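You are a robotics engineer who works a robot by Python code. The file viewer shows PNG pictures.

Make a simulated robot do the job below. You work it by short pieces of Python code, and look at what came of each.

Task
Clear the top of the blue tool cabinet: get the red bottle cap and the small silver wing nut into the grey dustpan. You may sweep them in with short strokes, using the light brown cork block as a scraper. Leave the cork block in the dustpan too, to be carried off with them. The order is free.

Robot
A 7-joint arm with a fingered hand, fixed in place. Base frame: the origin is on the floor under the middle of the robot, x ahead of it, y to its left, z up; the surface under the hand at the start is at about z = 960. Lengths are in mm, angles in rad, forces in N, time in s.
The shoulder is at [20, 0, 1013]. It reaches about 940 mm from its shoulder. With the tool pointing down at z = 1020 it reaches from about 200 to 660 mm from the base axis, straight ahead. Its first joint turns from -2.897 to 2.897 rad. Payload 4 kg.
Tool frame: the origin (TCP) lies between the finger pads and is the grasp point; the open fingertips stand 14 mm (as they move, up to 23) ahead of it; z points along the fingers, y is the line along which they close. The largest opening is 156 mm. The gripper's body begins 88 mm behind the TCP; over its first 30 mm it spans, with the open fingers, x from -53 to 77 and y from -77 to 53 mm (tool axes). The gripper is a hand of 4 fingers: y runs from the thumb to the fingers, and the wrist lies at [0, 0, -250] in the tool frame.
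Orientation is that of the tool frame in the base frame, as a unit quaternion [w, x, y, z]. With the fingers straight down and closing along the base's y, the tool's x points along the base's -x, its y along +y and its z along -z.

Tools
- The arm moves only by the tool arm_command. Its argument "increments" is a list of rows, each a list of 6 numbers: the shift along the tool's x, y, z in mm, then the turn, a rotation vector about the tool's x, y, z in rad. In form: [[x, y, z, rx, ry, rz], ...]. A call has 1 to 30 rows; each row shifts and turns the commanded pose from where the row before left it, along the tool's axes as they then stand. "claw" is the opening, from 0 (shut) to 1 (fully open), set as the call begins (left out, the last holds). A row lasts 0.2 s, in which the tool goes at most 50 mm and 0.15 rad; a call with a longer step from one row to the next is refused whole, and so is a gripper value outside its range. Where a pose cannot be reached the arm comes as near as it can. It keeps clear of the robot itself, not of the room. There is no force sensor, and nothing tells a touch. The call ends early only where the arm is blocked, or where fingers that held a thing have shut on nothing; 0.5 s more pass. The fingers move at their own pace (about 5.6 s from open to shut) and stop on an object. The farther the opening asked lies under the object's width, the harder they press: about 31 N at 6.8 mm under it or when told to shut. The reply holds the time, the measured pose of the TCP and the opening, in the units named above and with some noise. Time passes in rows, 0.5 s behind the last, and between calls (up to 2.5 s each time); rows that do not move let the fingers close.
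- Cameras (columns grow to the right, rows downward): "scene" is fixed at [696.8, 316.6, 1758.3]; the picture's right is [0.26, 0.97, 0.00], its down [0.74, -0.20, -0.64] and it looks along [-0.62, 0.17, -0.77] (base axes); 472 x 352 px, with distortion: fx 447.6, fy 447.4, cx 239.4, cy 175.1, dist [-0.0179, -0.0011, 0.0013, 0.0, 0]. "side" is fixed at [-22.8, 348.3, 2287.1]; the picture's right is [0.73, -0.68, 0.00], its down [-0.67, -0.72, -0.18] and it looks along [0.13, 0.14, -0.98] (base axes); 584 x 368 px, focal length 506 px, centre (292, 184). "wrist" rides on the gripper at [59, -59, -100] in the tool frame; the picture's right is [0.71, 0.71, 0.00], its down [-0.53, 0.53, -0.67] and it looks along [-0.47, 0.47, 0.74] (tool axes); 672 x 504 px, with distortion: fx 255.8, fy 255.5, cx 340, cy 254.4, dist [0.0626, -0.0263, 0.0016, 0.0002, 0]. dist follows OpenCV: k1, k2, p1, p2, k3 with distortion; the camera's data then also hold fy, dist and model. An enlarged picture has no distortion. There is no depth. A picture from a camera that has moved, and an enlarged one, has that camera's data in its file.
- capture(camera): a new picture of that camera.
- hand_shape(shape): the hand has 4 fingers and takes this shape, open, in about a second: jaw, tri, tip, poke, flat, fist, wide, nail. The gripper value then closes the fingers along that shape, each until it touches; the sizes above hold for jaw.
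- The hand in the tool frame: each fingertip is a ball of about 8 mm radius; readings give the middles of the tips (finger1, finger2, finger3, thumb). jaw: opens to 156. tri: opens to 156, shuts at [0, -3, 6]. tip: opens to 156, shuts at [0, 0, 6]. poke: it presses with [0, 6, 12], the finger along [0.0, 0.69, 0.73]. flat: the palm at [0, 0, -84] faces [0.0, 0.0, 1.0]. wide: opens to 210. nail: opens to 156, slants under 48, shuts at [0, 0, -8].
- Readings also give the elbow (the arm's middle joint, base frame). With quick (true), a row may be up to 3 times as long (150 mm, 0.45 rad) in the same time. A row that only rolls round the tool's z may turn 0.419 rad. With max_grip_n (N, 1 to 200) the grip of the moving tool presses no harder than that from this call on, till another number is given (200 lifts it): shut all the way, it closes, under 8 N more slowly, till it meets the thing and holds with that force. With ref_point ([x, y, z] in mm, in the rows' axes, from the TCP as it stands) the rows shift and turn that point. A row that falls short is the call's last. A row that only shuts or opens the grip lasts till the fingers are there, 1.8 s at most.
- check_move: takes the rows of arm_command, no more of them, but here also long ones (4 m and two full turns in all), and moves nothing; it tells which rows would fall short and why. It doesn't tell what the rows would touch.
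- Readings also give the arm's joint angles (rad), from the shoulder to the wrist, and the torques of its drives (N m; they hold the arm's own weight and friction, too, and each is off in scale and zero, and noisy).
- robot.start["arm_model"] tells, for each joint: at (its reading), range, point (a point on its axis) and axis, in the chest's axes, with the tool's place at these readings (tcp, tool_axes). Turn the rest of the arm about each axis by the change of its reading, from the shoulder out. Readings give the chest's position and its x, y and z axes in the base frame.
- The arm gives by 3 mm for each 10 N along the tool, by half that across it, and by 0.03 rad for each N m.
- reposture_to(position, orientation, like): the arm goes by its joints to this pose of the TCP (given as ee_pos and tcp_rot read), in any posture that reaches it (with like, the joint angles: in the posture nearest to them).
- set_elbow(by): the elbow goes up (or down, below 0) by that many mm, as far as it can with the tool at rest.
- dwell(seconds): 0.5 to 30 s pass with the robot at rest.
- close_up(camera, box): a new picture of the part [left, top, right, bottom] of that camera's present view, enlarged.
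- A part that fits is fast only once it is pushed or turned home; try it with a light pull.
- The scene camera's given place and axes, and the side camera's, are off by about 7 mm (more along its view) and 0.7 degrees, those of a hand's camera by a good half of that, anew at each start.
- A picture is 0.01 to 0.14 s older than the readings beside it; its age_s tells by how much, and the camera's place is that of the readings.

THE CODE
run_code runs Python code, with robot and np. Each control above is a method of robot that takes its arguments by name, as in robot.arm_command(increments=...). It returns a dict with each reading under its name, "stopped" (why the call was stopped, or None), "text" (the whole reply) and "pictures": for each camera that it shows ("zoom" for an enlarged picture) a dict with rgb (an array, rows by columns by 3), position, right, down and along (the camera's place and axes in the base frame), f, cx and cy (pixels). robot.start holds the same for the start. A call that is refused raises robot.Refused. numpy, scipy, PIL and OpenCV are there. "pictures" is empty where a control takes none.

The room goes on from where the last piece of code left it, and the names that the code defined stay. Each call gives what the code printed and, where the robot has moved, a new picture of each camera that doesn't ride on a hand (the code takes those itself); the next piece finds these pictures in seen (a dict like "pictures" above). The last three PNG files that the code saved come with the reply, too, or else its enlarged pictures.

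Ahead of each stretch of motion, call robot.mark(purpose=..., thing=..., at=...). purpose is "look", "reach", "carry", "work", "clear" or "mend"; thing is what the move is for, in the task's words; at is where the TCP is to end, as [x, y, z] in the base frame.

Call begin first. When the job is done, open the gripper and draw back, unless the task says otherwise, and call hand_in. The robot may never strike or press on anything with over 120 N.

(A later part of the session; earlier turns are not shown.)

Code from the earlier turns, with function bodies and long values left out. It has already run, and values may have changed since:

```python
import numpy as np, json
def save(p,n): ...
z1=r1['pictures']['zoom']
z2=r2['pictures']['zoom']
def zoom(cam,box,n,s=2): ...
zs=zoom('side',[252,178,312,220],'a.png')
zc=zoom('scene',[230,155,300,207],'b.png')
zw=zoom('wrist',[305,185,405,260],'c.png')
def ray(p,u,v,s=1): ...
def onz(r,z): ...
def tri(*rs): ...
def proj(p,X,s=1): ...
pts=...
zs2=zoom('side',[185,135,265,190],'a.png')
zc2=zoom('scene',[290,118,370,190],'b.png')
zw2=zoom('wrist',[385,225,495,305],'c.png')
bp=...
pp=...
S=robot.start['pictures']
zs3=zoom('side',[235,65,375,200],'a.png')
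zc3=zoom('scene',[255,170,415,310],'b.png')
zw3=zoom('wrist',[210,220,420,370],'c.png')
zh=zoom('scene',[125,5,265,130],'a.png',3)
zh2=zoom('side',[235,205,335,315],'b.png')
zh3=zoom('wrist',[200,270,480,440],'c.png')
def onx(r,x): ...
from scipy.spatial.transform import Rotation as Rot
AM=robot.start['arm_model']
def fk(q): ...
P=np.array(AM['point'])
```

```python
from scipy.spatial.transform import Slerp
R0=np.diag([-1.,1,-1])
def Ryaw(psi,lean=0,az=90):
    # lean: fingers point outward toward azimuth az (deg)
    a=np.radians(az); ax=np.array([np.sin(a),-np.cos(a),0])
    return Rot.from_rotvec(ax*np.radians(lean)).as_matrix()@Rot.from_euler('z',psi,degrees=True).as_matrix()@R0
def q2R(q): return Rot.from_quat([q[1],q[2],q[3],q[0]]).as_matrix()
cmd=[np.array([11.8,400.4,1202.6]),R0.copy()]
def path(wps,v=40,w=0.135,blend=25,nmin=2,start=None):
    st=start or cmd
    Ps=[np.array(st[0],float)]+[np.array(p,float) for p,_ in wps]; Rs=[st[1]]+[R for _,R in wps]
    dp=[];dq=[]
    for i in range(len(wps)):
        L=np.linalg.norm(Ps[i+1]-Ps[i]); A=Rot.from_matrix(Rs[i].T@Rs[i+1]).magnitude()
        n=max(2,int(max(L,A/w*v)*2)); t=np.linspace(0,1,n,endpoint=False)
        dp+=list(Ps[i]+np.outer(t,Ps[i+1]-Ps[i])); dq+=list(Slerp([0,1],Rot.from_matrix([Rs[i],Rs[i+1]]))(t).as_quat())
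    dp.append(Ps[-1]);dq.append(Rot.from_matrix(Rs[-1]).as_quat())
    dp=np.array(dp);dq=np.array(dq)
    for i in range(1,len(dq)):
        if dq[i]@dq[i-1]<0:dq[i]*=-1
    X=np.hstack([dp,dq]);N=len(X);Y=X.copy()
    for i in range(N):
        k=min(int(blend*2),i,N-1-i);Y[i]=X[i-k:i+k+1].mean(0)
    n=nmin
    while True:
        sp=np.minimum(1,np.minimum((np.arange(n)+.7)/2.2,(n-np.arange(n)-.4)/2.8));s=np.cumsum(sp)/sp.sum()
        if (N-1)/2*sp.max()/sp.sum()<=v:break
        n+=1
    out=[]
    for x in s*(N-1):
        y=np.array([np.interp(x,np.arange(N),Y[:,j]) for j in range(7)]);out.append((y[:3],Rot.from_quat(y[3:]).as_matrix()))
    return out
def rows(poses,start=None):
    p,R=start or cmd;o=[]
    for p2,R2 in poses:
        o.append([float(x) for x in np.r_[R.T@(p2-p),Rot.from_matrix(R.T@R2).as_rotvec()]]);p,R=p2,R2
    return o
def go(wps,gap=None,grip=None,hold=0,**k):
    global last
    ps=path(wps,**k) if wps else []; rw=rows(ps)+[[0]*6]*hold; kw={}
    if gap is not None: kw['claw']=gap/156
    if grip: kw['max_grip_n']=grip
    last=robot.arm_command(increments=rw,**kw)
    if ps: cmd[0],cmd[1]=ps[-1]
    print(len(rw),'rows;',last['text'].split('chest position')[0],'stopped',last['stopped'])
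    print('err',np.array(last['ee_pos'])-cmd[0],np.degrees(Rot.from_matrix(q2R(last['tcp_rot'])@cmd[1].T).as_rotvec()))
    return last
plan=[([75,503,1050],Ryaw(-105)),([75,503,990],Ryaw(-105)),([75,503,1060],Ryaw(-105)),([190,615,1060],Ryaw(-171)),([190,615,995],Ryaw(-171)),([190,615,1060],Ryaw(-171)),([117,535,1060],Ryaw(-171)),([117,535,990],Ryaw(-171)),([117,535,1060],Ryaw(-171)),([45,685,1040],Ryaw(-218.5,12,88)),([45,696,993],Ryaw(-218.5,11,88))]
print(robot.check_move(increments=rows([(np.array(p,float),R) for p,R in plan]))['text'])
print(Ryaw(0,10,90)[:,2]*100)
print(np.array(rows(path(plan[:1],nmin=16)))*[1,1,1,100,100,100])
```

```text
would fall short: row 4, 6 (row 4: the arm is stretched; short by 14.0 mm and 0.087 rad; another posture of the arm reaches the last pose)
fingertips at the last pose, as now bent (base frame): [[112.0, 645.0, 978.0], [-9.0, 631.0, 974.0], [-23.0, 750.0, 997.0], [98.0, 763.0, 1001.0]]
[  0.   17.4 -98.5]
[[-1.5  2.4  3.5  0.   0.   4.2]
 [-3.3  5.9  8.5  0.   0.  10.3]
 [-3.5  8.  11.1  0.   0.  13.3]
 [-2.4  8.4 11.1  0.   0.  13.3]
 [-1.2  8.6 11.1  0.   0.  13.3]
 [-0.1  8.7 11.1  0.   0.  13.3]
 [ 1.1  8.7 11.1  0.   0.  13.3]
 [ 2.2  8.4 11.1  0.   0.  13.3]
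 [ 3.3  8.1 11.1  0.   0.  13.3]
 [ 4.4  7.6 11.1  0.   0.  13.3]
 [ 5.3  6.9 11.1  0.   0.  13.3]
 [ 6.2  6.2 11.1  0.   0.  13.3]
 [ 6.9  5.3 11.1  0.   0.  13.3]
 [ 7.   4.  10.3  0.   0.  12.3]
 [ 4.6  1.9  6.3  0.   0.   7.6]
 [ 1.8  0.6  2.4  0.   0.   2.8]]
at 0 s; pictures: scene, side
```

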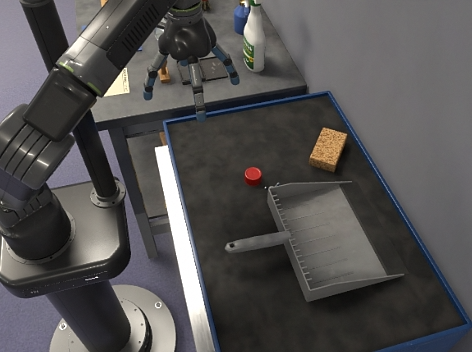

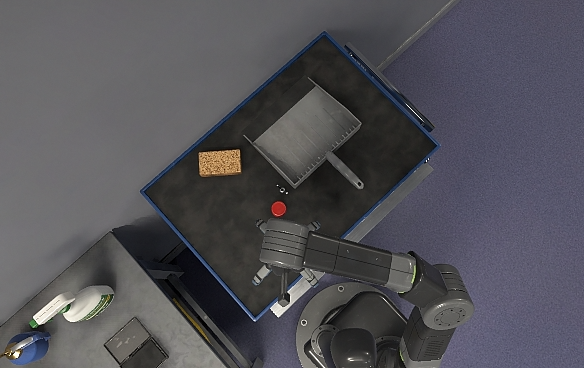

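```python
robot.mark(purpose='reach',thing='red bottle cap',at=[75,503,990])
r=robot.hand_shape(shape='tip'); print(r['fingertips'])
go([([75,503,1045],Ryaw(-105))],gap=56,nmin=16)
wA=robot.capture(camera='wrist')['pictures']['wrist']; save(wA,'a.png'); stA=last
```

```text
[[112.1, -1.0, -9.2], [0.5, 85.9, 6.2], [-112.1, -0.2, -9.2], [-0.1, -86.0, 6.5]]
16 rows; time: 4.8
ee_pos: [74.7, 502.6, 1046.1]
tcp_rot: [0.002, 0.795, 0.606, 0.0]
finger_gap: 56.3
shape: tip
fingertips: [[115.3, 0.9, -11.1], [0.1, 36.0, 5.6], [-115.3, 0.1, -11.2], [0.2, -34.5, 5.7]]
joint angles: [-0.644, 0.63, 1.278, 1.377, 2.541, -1.564, -1.011]
joint torques: [-0.31, -12.98, 5.38, -7.25, 0.15, -0.09, 0.01]
elbow: [157.2, 149.0, 1268.5]
joints allow a turn about the tool's z of: [4.189, -2.269]
 stopped None
err [-0.3 -0.4  1.1] [-0.2 -0.1 -0.4]
at 5 s; pictures: scene, side, a.png
```

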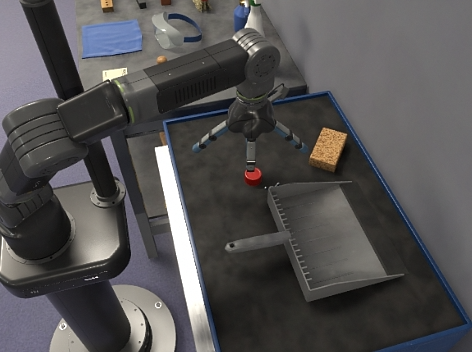

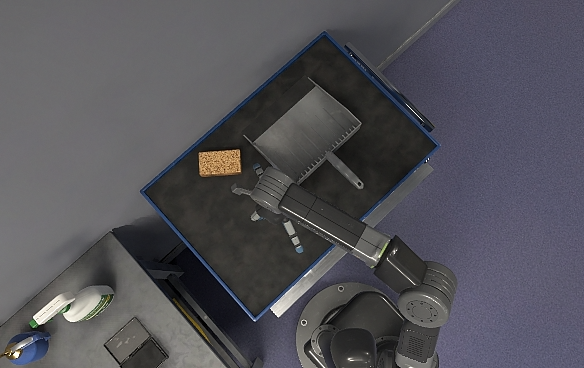

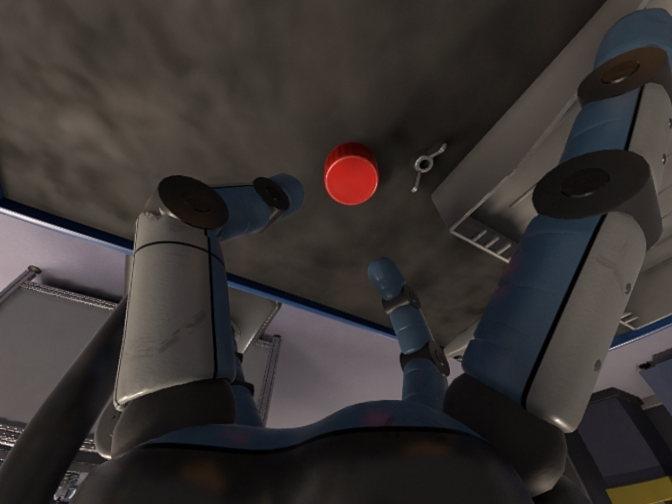

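```python
zA=zoom('wrist',[310,125,480,250],'a.png')
zA2=zoom('wrist',[240,160,440,310],'b.png')
zA3=zoom('scene',[180,95,320,200],'c.png',3)
for z in (zA,zA2,wA): print(z['position'],z['along']*100,z['right']*100)
Rm=q2R(last['tcp_rot']);pm=np.array(last['ee_pos'])
for t in last['fingertips']: print(proj(zA2,pm+Rm@t,2),proj(zA3,pm+Rm@t,3))
```

```text
a.png {'f': 1024.8, 'cx': 120.1, 'cy': 517.8, 'rgb': (506, 672, 3)}
b.png {'f': 865.7, 'cx': 335.9, 'cy': 317.8, 'rgb': (506, 672, 3)}
c.png {'f': 1492.4, 'cx': 200.5, 'cy': 267.6, 'rgb': (351, 472, 3)}
[  32.   575.4 1144.9] [ 33.4 -58.2 -74.2] [86.8 49.7  0.1]
[  32.   575.4 1144.9] [ 33.4 -58.2 -74.2] [86.8 49.7  0.1]
[  32.   575.4 1144.9] [ 33.4 -58.2 -74.2] [86.8 49.7  0.1]
[2797.8 -803.6] [1231.9  596.4]
[973.2 767.9] [690.6 768.9]
[-123.8 1269.8] [149.6 586.3]
[328.2 256.4] [689.1 527.3]
at 5 s; pictures: a.png, b.png, c.png
```

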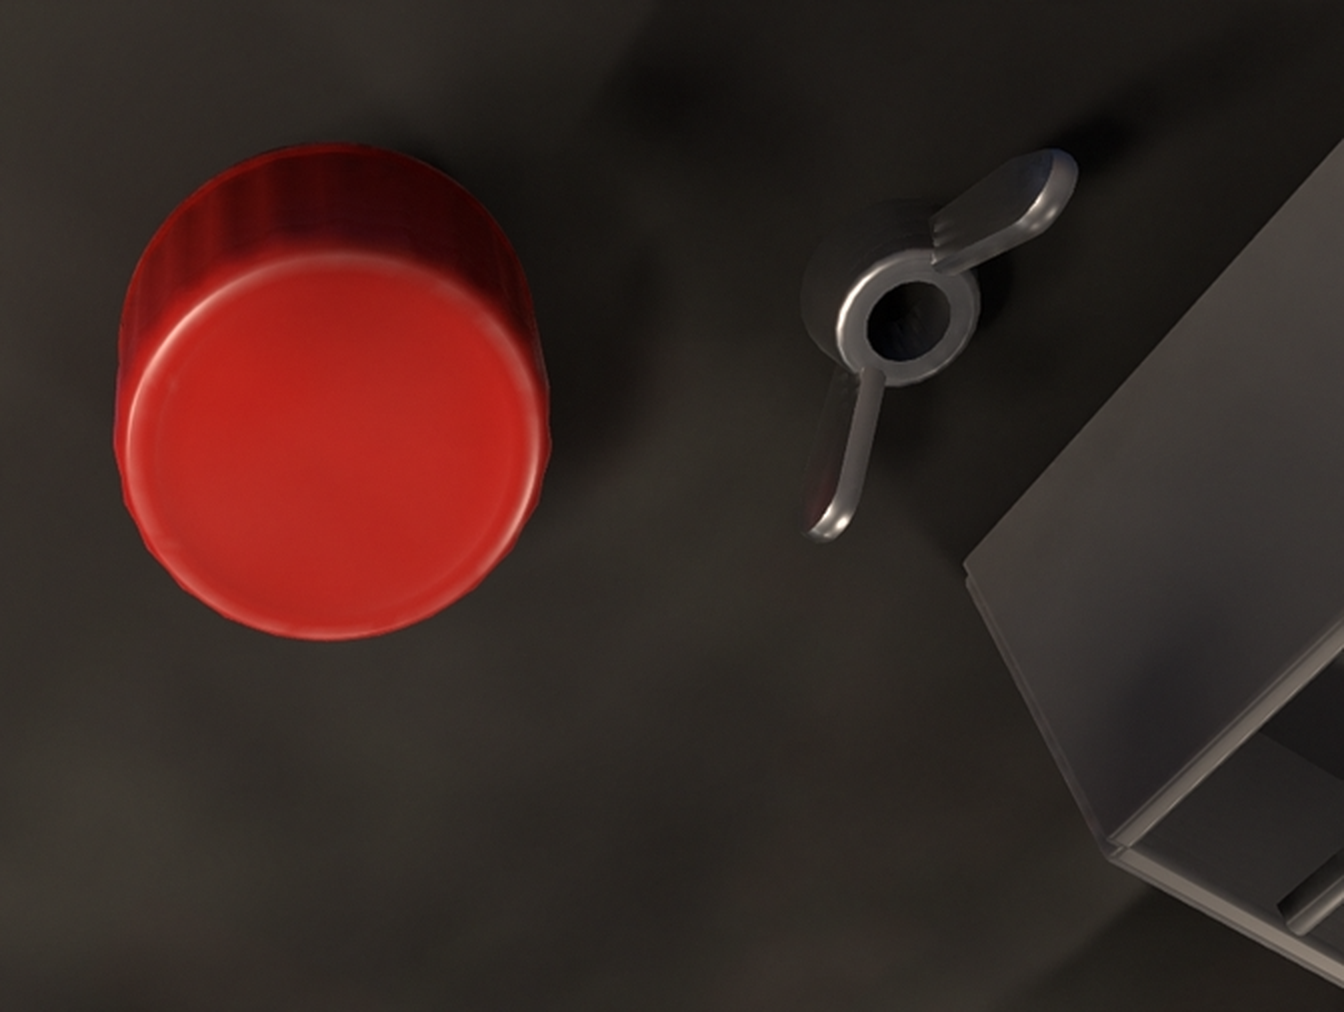

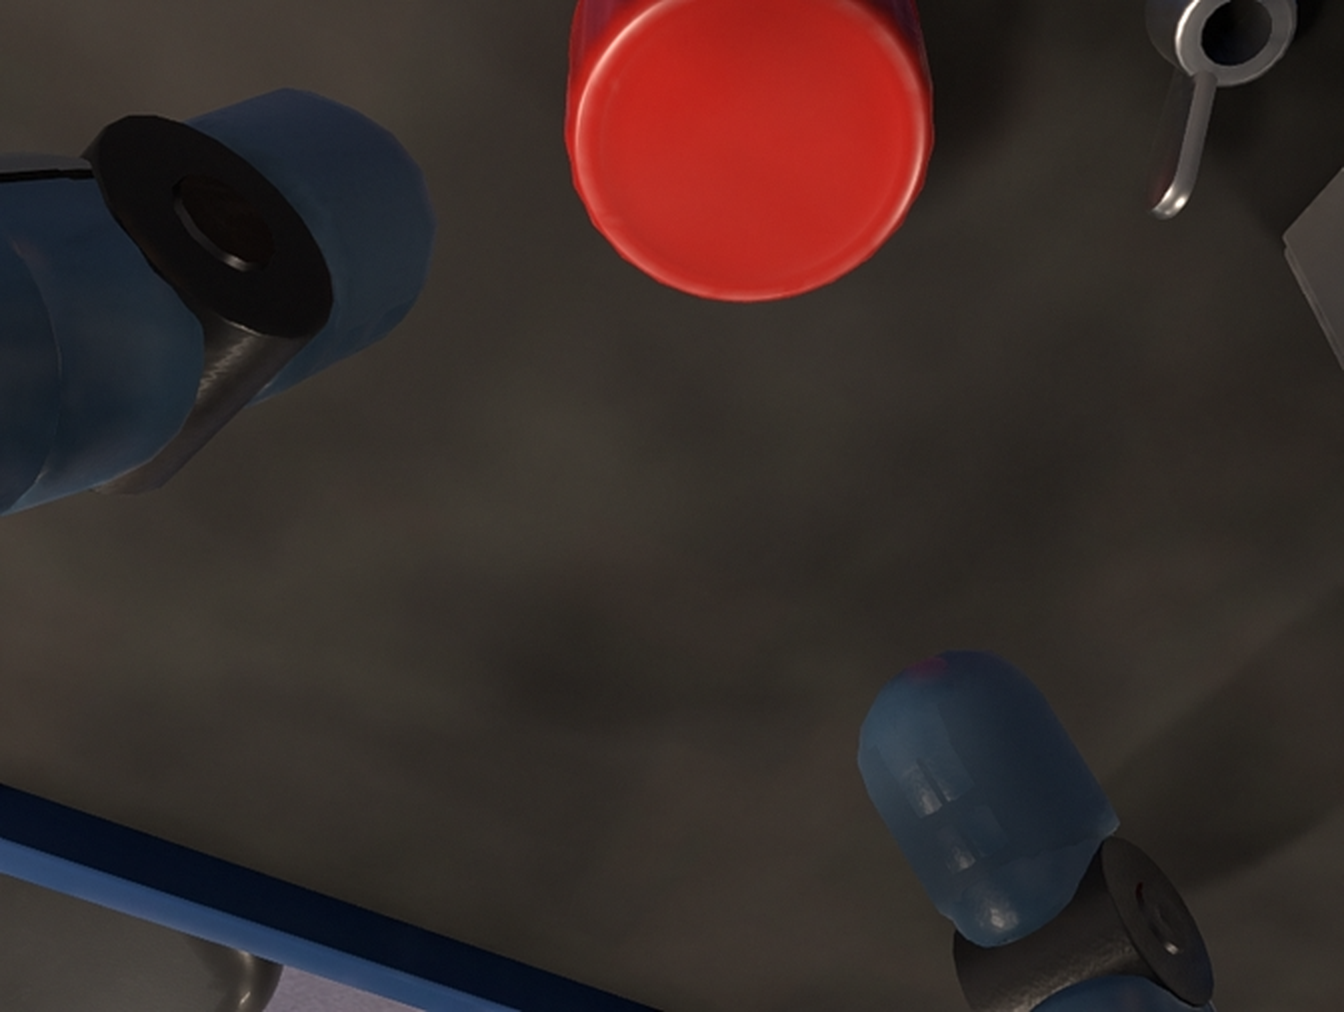

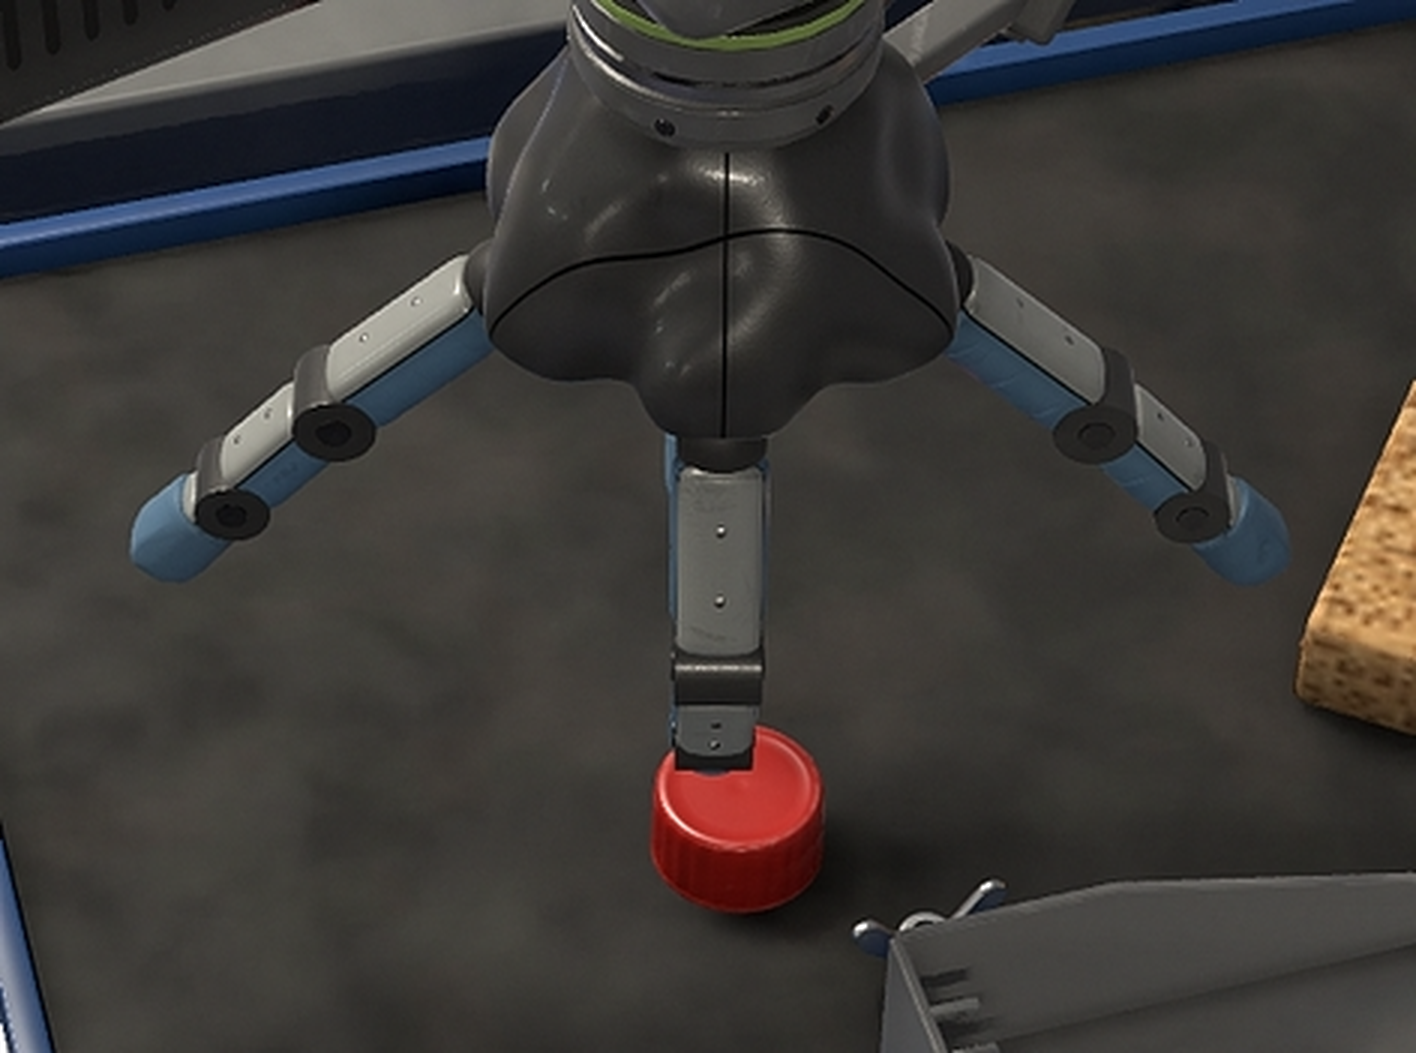

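```python
from scipy.optimize import least_squares
obs=[]  # (cam, view, pic, uv, s, point name or ('tool',view,xyz), sigma_mm)
for k,(a,b,c) in pts.items():
    obs+= [('side',None,zs,a,2,k,.5),('scene',None,zc,b,2,k,.5),('wrist','0',zw,c,2,k,.4)]
for k,v in bp.items():
    for cam,vw,p,a in zip(('side','scene','wrist'),(None,None,'0'),(zs2,zc2,zw2),v):
        if a: obs.append((cam,vw,p,a,2,k,1.0))
more={'tipR':[(602,69),(817,523),(732,772)],'lipL':[(305,419),(492,76),(1155,461)],'lipR':[(643,115),(731,528),(671,742)],'cornerRtop':[(890,317),(345,601),None],'cornerRbot':[None,(331,659),None],'hole':[(881,646),None,(96,302)],
'rib1':[(424,470),(390,156),(978,395)],'rib2':[(468,431),(417,211),(907,443)],'rib4':[(556,351),(473,325),(774,529)],'rib6':[(641,274),(532,446),(655,605)],'rib7':[(685,235),(564,512),(598,641)],'edgeL':[(236,368),(579,59),(1262,499)],'edgeR':[(586,56),(842,519),(756,777)]}
for k,v in more.items():
    if sum(a is not None for a in v)<2: continue
    for cam,vw,p,a in zip(('side','scene','wrist'),(None,None,'0'),(zs3,zc3,zw3),v):
        if a: obs.append((cam,vw,p,a,2,k,1.0))
for k,a in {'captop':(332,447),'nuttop':(908,320),'wingA':(1050,208),'wingB':(832,527),'cornertop':(1117,853),'cornerbot':(965,572)}.items():
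    obs.append(('wrist','A',zA,a,2,k,.4)); print(k,tri(ray(zA,*a,2),ray(zw,*pts[k][2],2)))
views={'0':(np.array([12.1,400.4,1202.5]),q2R(robot.start['tcp_rot'])),'A':(np.array(stA['ee_pos']),q2R(stA['tcp_rot']))}
obs+=[('wrist','A',zA2,(955,745),2,('A',[0,36,6]),1),('wrist','A',zA2,(315,222),2,('A',[0,-35.3,6]),1),
('wrist','0',zh3,(248,275),2,('0',[-86,0,6]),1.2),('wrist','0',zh3,(1090,278),2,('0',[0,86,6]),1.2),
('scene',None,zh,(314,766),3,('0',[0,-86,6]),1.2),('scene',None,zh,(1045,640),3,('0',[0,86,6]),1.2),('scene',None,zh,(763,950),3,('0',[-86,0,6]),1.2),('scene',None,zh,(618,485),3,('0',[86,0,6]),1.2),
('scene',None,zA3,(171,544),3,('A',[-115.3,0,-11.2]),1.2),('scene',None,zA3,(1250,548),3,('A',[115.3,0,-11.2]),1.2),
('side',None,zh2,(795,131),2,('0',[-86,0,6]),1.2),('side',None,zh2,(782,526),2,('0',[0,-86,6]),1.2),('side',None,zh2,(410,118),2,('0',[0,86,6]),1.2),('side',None,zh2,(390,511),2,('0',[86,0,6]),1.2)]
def BA(show=True):
    global PT,CAL
    names=sorted({o[5] for o in obs if isinstance(o[5],str)}); vs=list(views)
    X0=[tri(*[ray(o[2],*o[3],o[4]) for o in obs if o[5]==n])[0] for n in names]
    rays=[ray(o[2],*o[3],o[4]) for o in obs]
    sig=np.r_[[6]*3,[.01]*3,[6]*3,[.01]*3,[3]*3,[.006]*3,([.4]*3+[.003]*3)*len(vs)]
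    def unpack(x):
        e=(x[:len(sig)]*sig).reshape(-1,6); return {k:(v[:3],Rot.from_rotvec(v[3:]).as_matrix()) for k,v in zip(['scene','side','wrist']+vs,e)}, dict(zip(names,x[len(sig):].reshape(-1,3)))
    def res(x):
        C,Pn=unpack(x); out=[x[:len(sig)]]
        for ob,(o,d) in zip(obs,rays):
            t,Q=C[ob[0]]
            if ob[0]=='wrist':
                p,R=views[ob[1]]; tv,Qv=C[ob[1]]
                o=p+tv+Qv@(o-p+R@t); d=Qv@R@Q@R.T@d
            else: o=o+t; d=Q@d
            if isinstance(ob[5],str): X=Pn[ob[5]]
            else:
                p,R=views[ob[5][0]]; tv,Qv=C[ob[5][0]]; X=p+tv+Qv@R@np.array(ob[5][1],float)
            out.append(np.cross(X-o,d)/ob[6])
        return np.concatenate(out)
    s=least_squares(res,np.r_[np.zeros(len(sig)),np.ravel(X0)],loss='soft_l1',f_scale=2)
    CAL,PT=unpack(s.x); sd=np.sqrt(np.diag(np.linalg.inv(s.jac.T@s.jac)))[len(sig):].reshape(-1,3)
    print('cost',s.cost,len(obs))
    for k,(t,Q) in CAL.items(): print(k,t,np.round(np.degrees(Rot.from_matrix(Q).as_rotvec()),2).tolist())
    for n,e in zip(names,sd): print(n,PT[n],e)
BA()
```

```text
captop (array([ 80. , 508.9, 979.4]), [0.7, 0.7])
nuttop (array([121.5, 539.9, 967.7]), [0.8, 0.8])
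wingA (array([119.7, 554.7, 977.9]), [0.6, 0.6])
wingB (array([123.9, 523.8, 977.2]), [0.7, 0.7])
cornertop (array([ 148.9,  521.6, 1006.9]), [0.9, 0.9])
cornerbot (array([148.4, 521.3, 959.7]), [0.8, 0.8])
cost 23.127360673212927 92
scene [ 0.7 -2.5 -1.4] [-0.34, -0.35, -0.05]
side [ 4.3 -3.5 -8.7] [0.39, -0.08, -0.02]
wrist [ 1.   0.2 -3.6] [0.16, -0.09, -0.22]
0 [-0.   0.1 -0.1] [-0.04, 0.01, -0.02]
A [ 0.  -0.1  0.1] [-0.05, -0.01, 0.07]
BL [-11.7 714.  987.9] [1.4 1.4 2.5]
BLbot [-11.2 712.4 963.2] [1.3 1.9 2.8]
BR [ 72.9 646.8 987.9] [1.  1.1 1.8]
BRbot [ 71.6 647.8 961.4] [1.  1.2 1.9]
TL(-x..,+y) [ 25.7 761.2 988.1] [1.5 1.5 2.5]
TR [110.  694.3 988.5] [1.2 1.2 1.8]
TRbot [110.9 695.4 962.4] [1.3 1.4 2. ]
captop [ 79.8 509.  981.8] [0.6 0.6 1.1]
cornerRtop [ 389.   524.8 1007.5] [1.4 1.5 2.5]
cornerbot [149.1 522.  960.7] [0.7 0.7 1.2]
cornertop [ 149.4  522.6 1008.8] [0.7 0.7 1. ]
edgeL [148. 735. 960.] [1.3 1.4 2. ]
edgeR [388.  736.7 960.2] [1.6 1.6 2.2]
hole [ 270.9  411.5 1019.1] [1.6 1.2 2.4]
lipL [154.6 688.  969.9] [1.2 1.3 1.9]
lipR [384.  690.3 967.7] [1.5 1.6 2.1]
nuttop [121.2 540.4 970.2] [0.7 0.7 1.2]
pantip [147.5 723.4 963.4] [1.2 1.3 2. ]
rib1 [179.5 631.1 963.3] [1.1 1.1 1.8]
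rib2 [209.5 631.5 963. ] [1.1 1.2 1.8]
rib4 [269.4 632.1 963. ] [1.2 1.2 1.8]
rib6 [328.  632.3 963.2] [1.3 1.3 1.9]
rib7 [358.2 632.2 963.4] [1.4 1.4 1.9]
tipR [388.3 724.9 963.2] [1.6 1.6 2.1]
wingA [119.9 555.9 979.3] [0.7 0.7 1.2]
wingB [123.8 524.5 979.3] [0.6 0.6 1.1]
at 5 s; pictures: none, as the robot has not moved
```

```python
robot.mark(purpose='reach',thing='red bottle cap',at=[80,509,977])
go([([80,509.2,1010],Ryaw(-105)),([80,509.2,977],Ryaw(-105))],v=22,blend=12)
go([],gap=0,grip=9,hold=1)
wB=robot.capture(camera='wrist')['pictures']['wrist']; save(wB,'a.png'); stB=last
```

```text
6 rows; time: 6.3
ee_pos: [78.0, 511.3, 976.9]
tcp_rot: [0.002, 0.795, 0.607, 0.0]
finger_gap: 56.3
shape: tip
fingertips: [[115.3, 0.9, -11.1], [0.1, 36.0, 5.6], [-115.3, 0.1, -11.2], [0.2, -34.5, 5.7]]
joint angles: [-0.649, 0.684, 1.213, 1.496, 2.496, -1.412, -0.984]
joint torques: [-0.32, -13.71, 5.66, -6.54, 0.15, 0.0, 0.08]
elbow: [169.0, 158.7, 1254.8]
joints allow a turn about the tool's z of: [4.189, -2.269]
 stopped None
err [-2.   2.1 -0.1] [-0.2 -0.1 -0.3]
1 rows; time: 8.2
ee_pos: [77.9, 511.4, 977.0]
tcp_rot: [0.002, 0.795, 0.607, 0.0]
finger_gap: 37.3
shape: tip
fingertips: [[102.2, -0.7, -0.8], [-0.2, 24.8, 6.2], [-102.9, -0.2, -0.3], [-0.7, -24.8, 5.7]]
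joint angles: [-0.649, 0.684, 1.213, 1.496, 2.496, -1.412, -0.984]
joint torques: [0.14, -14.08, 5.96, -6.82, 0.23, -0.1, 0.03]
elbow: [169.0, 158.7, 1254.8]
joints allow a turn about the tool's z of: [4.189, -2.269]
 stopped None
err [-2.1  2.2  0. ] [-0.2 -0.1 -0.3]
at 8 s; pictures: scene, side, a.png
```

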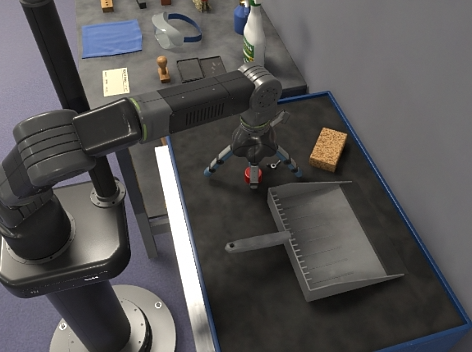

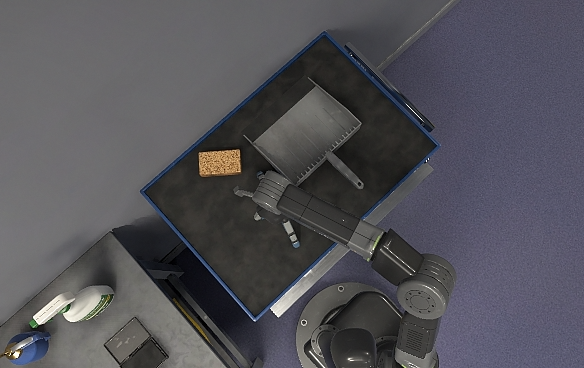

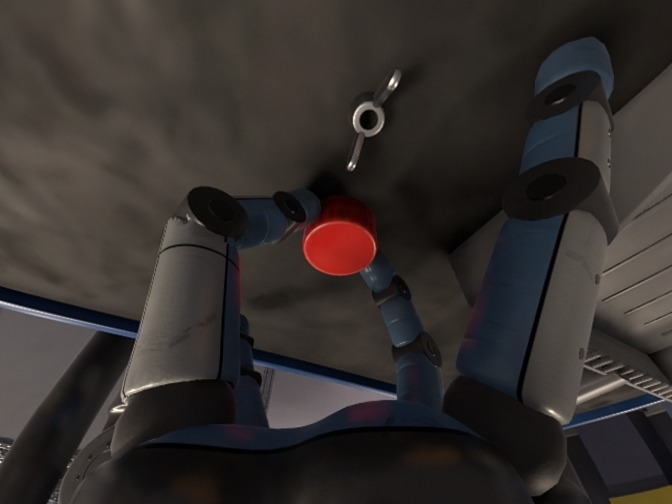

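```python
zB=zoom('wrist',[260,55,500,290],'a.png')
zB2=zoom('scene',[200,125,320,215],'b.png',3)
zB3=zoom('side',[185,65,385,255],'c.png')
```

```text
a.png {'f': 561.4, 'cx': 251.2, 'cy': 427.6, 'rgb': (506, 672, 3)}
b.png {'f': 1743.1, 'cx': 155.5, 'cy': 195.3, 'rgb': (351, 472, 3)}
c.png {'f': 979.1, 'cx': 305.6, 'cy': 230.5, 'rgb': (368, 584, 3)}
at 8 s; pictures: a.png, b.png, c.png
```

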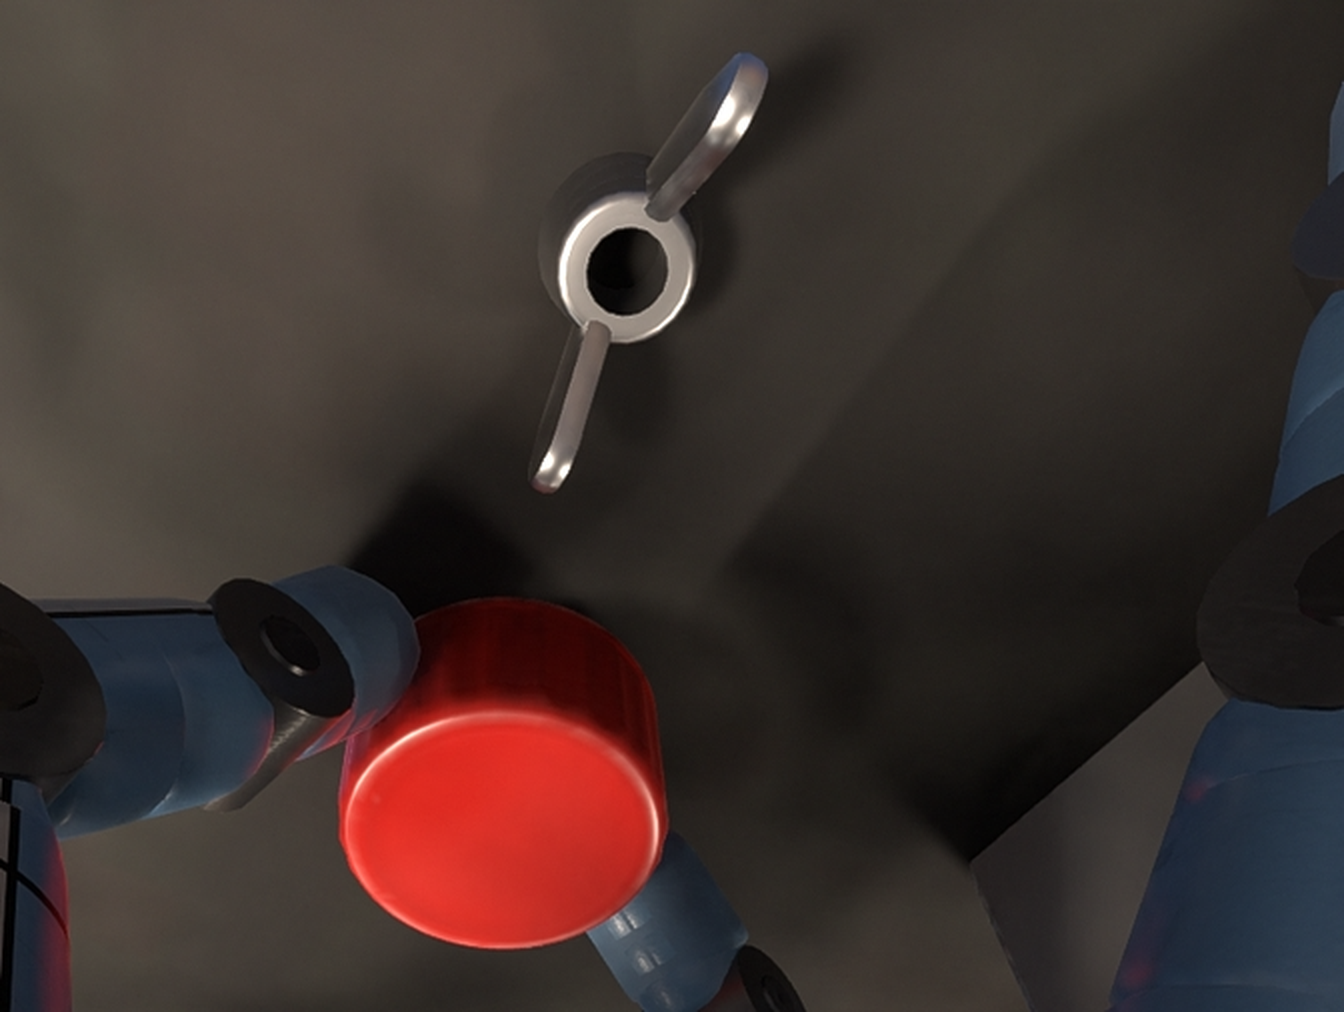

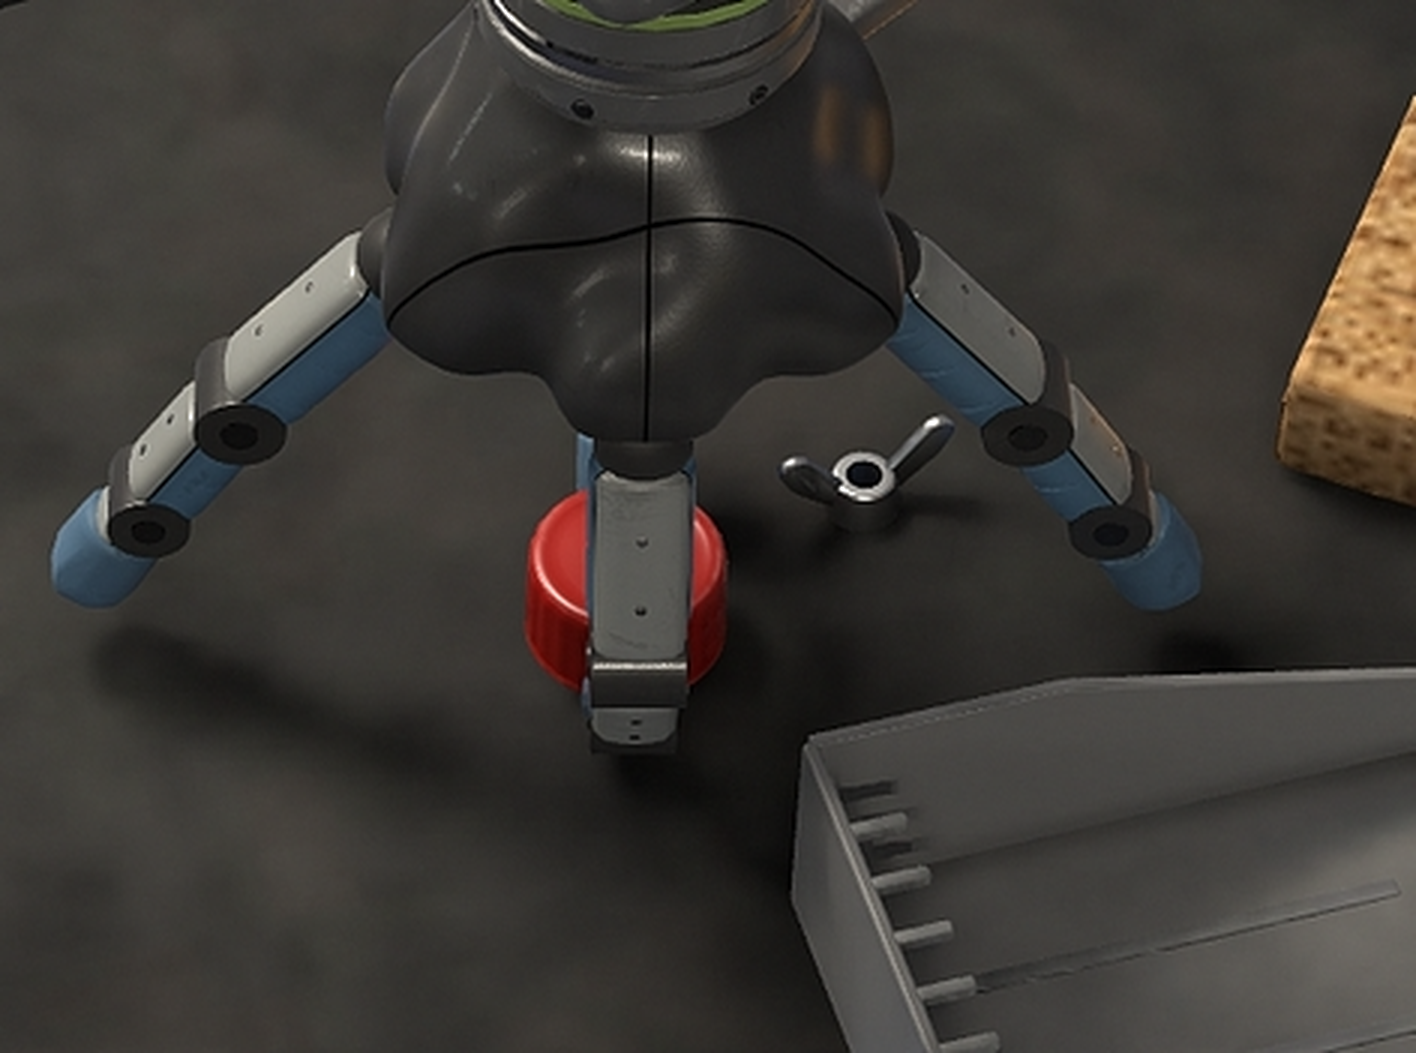

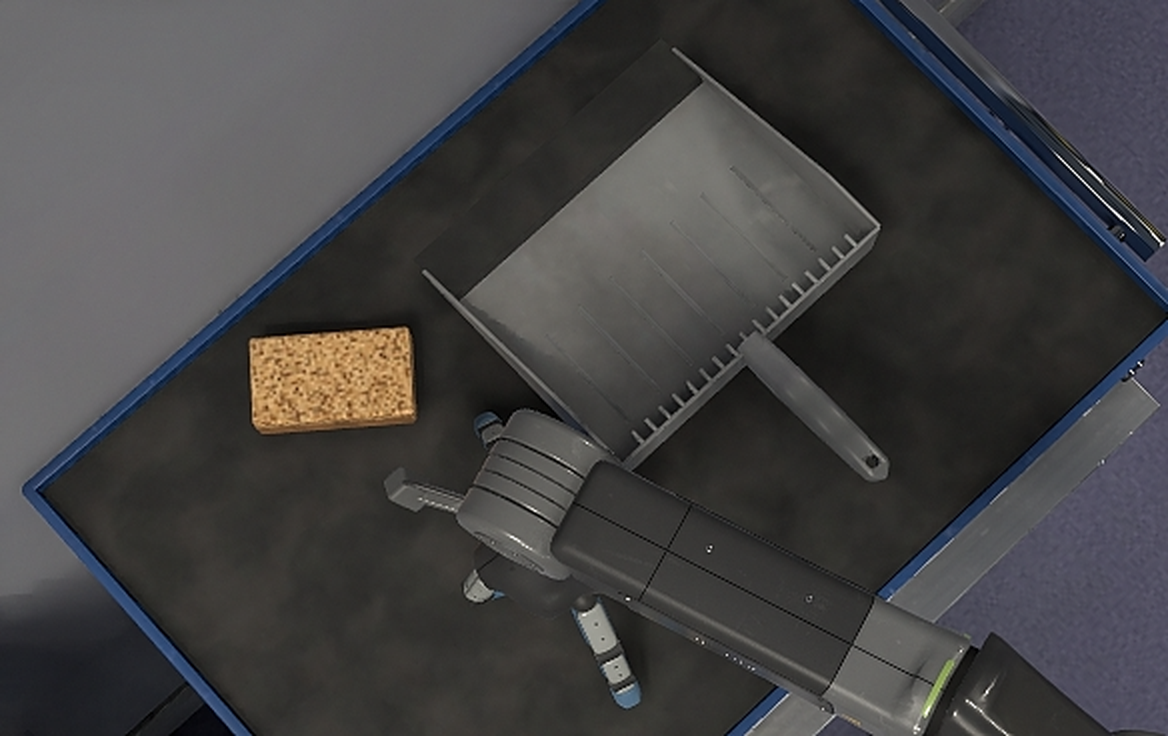

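```python
views['B']=(np.array(stB['ee_pos']),q2R(stB['tcp_rot']))
for k,(a,b) in {'nut2':[(627,271),(863,473)],'wingA2':[(735,112),(936,423)],'wingB2':[(552,474),(793,464)]}.items():
    obs+=[('wrist','B',zB,a,2,k,.4),('scene',None,zB2,b,3,k,.5)]
obs+=[('wrist','B',zB,(969,864),2,'cornerbot',.5),('scene',None,zB2,(808,741),3,'cornertop',.5),('scene',None,zB2,(792,898),3,'cornerbot',.5),
('scene',None,zB2,(96,564),3,('B',[-102.6,0,-.5]),1.2),('scene',None,zB2,(1156,567),3,('B',[102.6,0,-.5]),1.2)]
BA()
def cray(cam,p,u,v,s=1,st=None):
    o,d=ray(p,u,v,s); t,Q=CAL[cam]
    if cam=='wrist':
        R=q2R((st or last)['tcp_rot']); return o+R@t,R@Q@R.T@d
    return o+t,Q@d
print('cap',onz(cray('wrist',zB,503,836,2),981.8))
d=PT['wingA2']-PT['wingB2'];print(np.degrees(np.arctan2(d[1],d[0])))
```

```text
cost 27.43248091638356 103
scene [ 0.3 -3.3 -0.8] [-0.27, -0.41, -0.08]
side [ 4.3 -3.9 -7. ] [0.42, -0.08, -0.04]
wrist [ 1.9  0.1 -3.8] [0.17, -0.17, -0.18]
0 [-0.   0.2 -0.2] [-0.03, 0.01, -0.0]
A [-0.  -0.1  0.1] [-0.06, 0.01, 0.05]
B [ 0.  -0.   0.1] [-0.01, -0.01, 0.01]
BL [-11.7 714.6 987.6] [1.4 1.3 2.3]
BLbot [-11.2 713.1 962.8] [1.2 1.8 2.7]
BR [ 73.  647.3 987.7] [1.  1.1 1.6]
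BRbot [ 71.7 648.4 961.1] [1.  1.1 1.7]
TL(-x..,+y) [ 25.8 761.9 987.9] [1.5 1.4 2.3]
TR [110.2 694.9 988.4] [1.1 1.1 1.6]
TRbot [111.1 696.  962.3] [1.2 1.3 1.8]
captop [ 79.9 509.4 981.5] [0.5 0.5 0.9]
cornerRtop [ 389.5  525.  1007.9] [1.2 1.4 2.5]
cornerbot [149.4 522.2 960.4] [0.6 0.6 0.9]
cornertop [ 149.6  522.9 1008.6] [0.6 0.6 0.8]
edgeL [148.3 735.6 960. ] [1.2 1.2 1.8]
edgeR [388.5 737.1 960.7] [1.4 1.5 1.9]
hole [ 271.2  411.5 1019.2] [1.6 1.1 2.4]
lipL [154.9 688.5 969.9] [1.1 1.2 1.7]
lipR [384.5 690.6 968.2] [1.4 1.5 1.8]
nut2 [ 59.7 564.2 969.7] [0.7 0.7 1.2]
nuttop [121.4 540.8 969.9] [0.6 0.6 1. ]
pantip [147.7 723.9 963.4] [1.2 1.2 1.7]
rib1 [179.8 631.5 963.2] [1.  1.  1.6]
rib2 [209.8 631.9 963. ] [1.  1.1 1.6]
rib4 [269.7 632.4 963.2] [1.1 1.1 1.6]
rib6 [328.5 632.6 963.5] [1.2 1.2 1.7]
rib7 [358.7 632.5 963.7] [1.2 1.3 1.7]
tipR [388.8 725.2 963.6] [1.4 1.5 1.8]
wingA [120.1 556.3 979. ] [0.6 0.6 1. ]
wingA2 [ 58.6 579.2 979. ] [0.7 0.7 1.2]
wingB [124.  524.9 979. ] [0.6 0.6 0.9]
wingB2 [ 61.4 548.3 979.3] [0.7 0.6 1.1]
cap [ 78.6 509.1 981.8]
95.33557134486534
at 8 s; pictures: none, as the robot has not moved
```

```python
def tool_plane(p,uv,s,st,x):
    o,d=cray('wrist',p,*uv,s,st);R=q2R(st['tcp_rot']);o=R.T@(o-st['ee_pos']);d=R.T@d
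    return o+d*(x-o[0])/d[0]
print('gap56 dip',tool_plane(zA2,(224,222),2,stA,9),'pip',tool_plane(wA,(199,201),1,stA,10))
print('gap37 dip',tool_plane(zB,(293,645),2,stB,9),'pip',tool_plane(wB,(222,211),1,stB,10))
print('wall knee',onx(cray('scene',zB2,1075,678,3),149.5),'comb',onz(cray('scene',zB2,930,876,3),1003),onz(cray('side',zs3,544,608,2),1003))
def pinch(g):
    T=np.array([[0,42,-38,27,-9,8,6],[37,52,-39,43,-8,26,6],[56,57,-40,51,-8,36,6],[120,66,-44,73,-14,68,6],[156,69,-50,81,-17,86,6]],float)
    v=[np.interp(g,T[:,0],T[:,j]) for j in range(1,7)]
    return [(40,-92),(v[0],v[1]),(v[2],v[3]),(v[4],v[5])]
IDLE_O=[(40,-92),(78,-54),(100,-29),(115.3,-11.2)];IDLE_C=[(40,-92),(74,-48),(91,-20),(102.6,-.5)]
def spheres(p,R,fy,fx):
    out=[];rad=[11,11,10,8.5]
    for dirs,fs in (([(0,1),(0,-1)],fy),([(1,0),(-1,0)],fx)):
        for f in fs:
            for dx,dy in dirs:
                for i in range(3):
                    for t in np.linspace(0,1,12):
                        r,z=np.array(f[i])*(1-t)+np.array(f[i+1])*t
                        out.append(np.r_[np.array(p)+R@[dx*r,dy*r,z],rad[i]*(1-t)+rad[i+1]*t])
    return np.array(out)
from scipy.spatial import cKDTree
def grid(x,y,z): return np.array(np.meshgrid(*[np.linspace(a,b,max(2,int(abs(b-a)/2)+1)) for a,b in (x,y,z)])).reshape(3,-1).T
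def wall(x):
    g=grid(x,(521,724),(961,1009));return g[g[:,2]<=np.interp(g[:,1],[521,572,724],[1009,1009,964])]
ax=np.array([np.cos(np.radians(141.5)),np.sin(np.radians(141.5)),0]);ay=np.cross([0,0,1],ax)
g=grid((-55,55),(-31,31),(961,988));blk=np.array([49.3,704.7,0])+np.outer(g[:,0],ax)+np.outer(g[:,1],ay)+np.outer(g[:,2],[0,0,1])
def cyl(c,r,z):
    g=grid((-r,r),(-r,r),z);g=g[np.hypot(g[:,0],g[:,1])<=r+.5];return g+[c[0],c[1],0]
OB={k:cKDTree(v) for k,v in {'L':wall((148,152)),'R':wall((386,390)),'back':grid((148,390),(521,526),(961,1009)),'comb':grid((160,380),(524,538),(999,1006)),'handle':grid((257,284),(400,532),(992,1022)),'ridge':grid((150,388),(688,698),(961,970)),'block':blk}.items()}
def clr(p,R,fy,fx):
    s=spheres(p,R,fy,fx);return {k:round(float((t.query(s[:,:3])[0]-s[:,3]).min()),1) for k,t in OB.items()}
for p,y in [((220,568),-105),((224,566),-105),((224,570),-110),((226,566),-100)]:
    print(p,y,clr([*p,980],Ryaw(y),[pinch(37),pinch(48)],[IDLE_O,IDLE_C]))
for y in (-110,-115,-118,-121,-125):
    print('nut',y,clr([59.7,564.2,975],Ryaw(y),[pinch(12),pinch(30)],[IDLE_O,IDLE_C,pinch(156)]))
```

```text
gap56 dip [  9.  -44.2 -15.3] pip [ 10.  -61.2 -43.7]
gap37 dip [  9.  -35.8 -18.8] pip [ 10.  -55.1 -45. ]
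wall knee [ 149.5  573.7 1009.8] comb [ 180.6  536.  1003. ] [ 170.8  534.7 1003. ]
(220, 568) -105 {'L': 7.2, 'R': 102.5, 'back': 17.7, 'comb': 6.0, 'handle': 10.8, 'ridge': 14.4, 'block': 106.6}
(224, 566) -105 {'L': 10.7, 'R': 98.5, 'back': 15.7, 'comb': 4.0, 'handle': 8.8, 'ridge': 15.2, 'block': 110.9}
(224, 570) -110 {'L': 12.5, 'R': 99.9, 'back': 15.3, 'comb': 3.7, 'handle': 8.2, 'ridge': 14.8, 'block': 106.8}
(226, 566) -100 {'L': 11.3, 'R': 95.5, 'back': 20.1, 'comb': 8.4, 'handle': 13.5, 'ridge': 14.3, 'block': 114.4}
nut -110 {'L': 30.5, 'R': 268.3, 'back': 35.5, 'comb': 43.5, 'handle': 140.0, 'ridge': 47.1, 'block': -4.4}
nut -115 {'L': 31.5, 'R': 269.1, 'back': 35.4, 'comb': 44.7, 'handle': 141.3, 'ridge': 40.1, 'block': 5.2}
nut -118 {'L': 26.1, 'R': 263.7, 'back': 35.7, 'comb': 45.7, 'handle': 142.3, 'ridge': 36.8, 'block': 11.1}
nut -121 {'L': 20.8, 'R': 258.5, 'back': 36.3, 'comb': 46.9, 'handle': 143.5, 'ridge': 34.4, 'block': 17.1}
nut -125 {'L': 13.9, 'R': 251.7, 'back': 37.4, 'comb': 48.8, 'handle': 145.3, 'ridge': 32.8, 'block': 25.0}
at 8 s; pictures: none, as the robot has not moved
```

```python
def pinch(g):
    T=np.array([[0,48,-43,25,-17,8,6],[37,55,-44,37,-17,26,6],[56,61,-44,45,-16,36,6],[120,68,-47,70,-17,68,6],[156,69,-52,81,-19,86,6]],float)
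    v=[np.interp(g,T[:,0],T[:,j]) for j in range(1,7)]
    return [(40,-92),(v[0],v[1]),(v[2],v[3]),(v[4],v[5])]
wps=[([80,509.2,1052],Ryaw(-105)),([224,567,1052],Ryaw(-100)),([224,567,980],Ryaw(-100))]
ps=path(wps,v=30,blend=25)
for p,R in ps:
    c=clr(p,R,[pinch(37)],[IDLE_C]); cc=min(t.query(cyl(p,20,(p[2]-17,p[2]+5)))[0].min() for t in OB.values())
    print(p,min(c.values()),round(cc,1)); assert min(c.values())>4 and cc>4
robot.mark(purpose='carry',thing='red bottle cap',at=[224,567,980])
go(wps,v=30,blend=25)
wC=robot.capture(camera='wrist')['pictures']['wrist']; save(wC,'a.png'); stC=last
zC2=zoom('scene',[220,140,400,280],'b.png',3)
```

```text
[ 80.  509.2 985.9] 23.5 48.6
[  80.   509.2 1007.5] 31.6 48.6
[  80.7  509.5 1034.7] 41.5 48.7
[  92.3  514.2 1050.1] 39.9 43.1
[ 116.5  523.9 1052. ] 29.2 28.4
[ 142.5  534.3 1052. ] 28.6 26.0
[ 168.5  544.7 1052. ] 28.8 26.0
[ 194.4  555.1 1052. ] 32.2 27.6
[ 216.2  563.9 1047.5] 28.3 25.2
[ 224.   567.  1027.9] 20.7 10.2
[ 224.  567. 1002.] 14.3 9.0
[224. 567. 986.] 11.9 12.0
[224. 567. 980.] 11.0 16.6
13 rows; time: 11.3
ee_pos: [225.1, 566.6, 979.6]
tcp_rot: [0.002, 0.767, 0.642, 0.0]
finger_gap: 37.3
shape: tip
fingertips: [[90.1, 0.1, 4.2], [-0.2, 24.8, 6.2], [-90.8, 0.5, 4.1], [-0.7, -24.8, 5.7]]
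joint angles: [-0.719, 0.932, 1.126, 1.005, 2.327, -1.602, -1.379]
joint torques: [0.54, -19.22, 6.05, -5.37, 0.31, -0.01, 0.0]
elbow: [199.2, 201.8, 1192.8]
joints allow a turn about the tool's z of: [4.538, -1.745]
 stopped None
err [ 1.1 -0.4 -0.4] [-0.2 -0.1 -0.1]
b.png {'f': 1118.2, 'cx': 59.0, 'cy': 88.1, 'rgb': (351, 472, 3)}
at 11 s; pictures: scene, side, a.png, b.png
```

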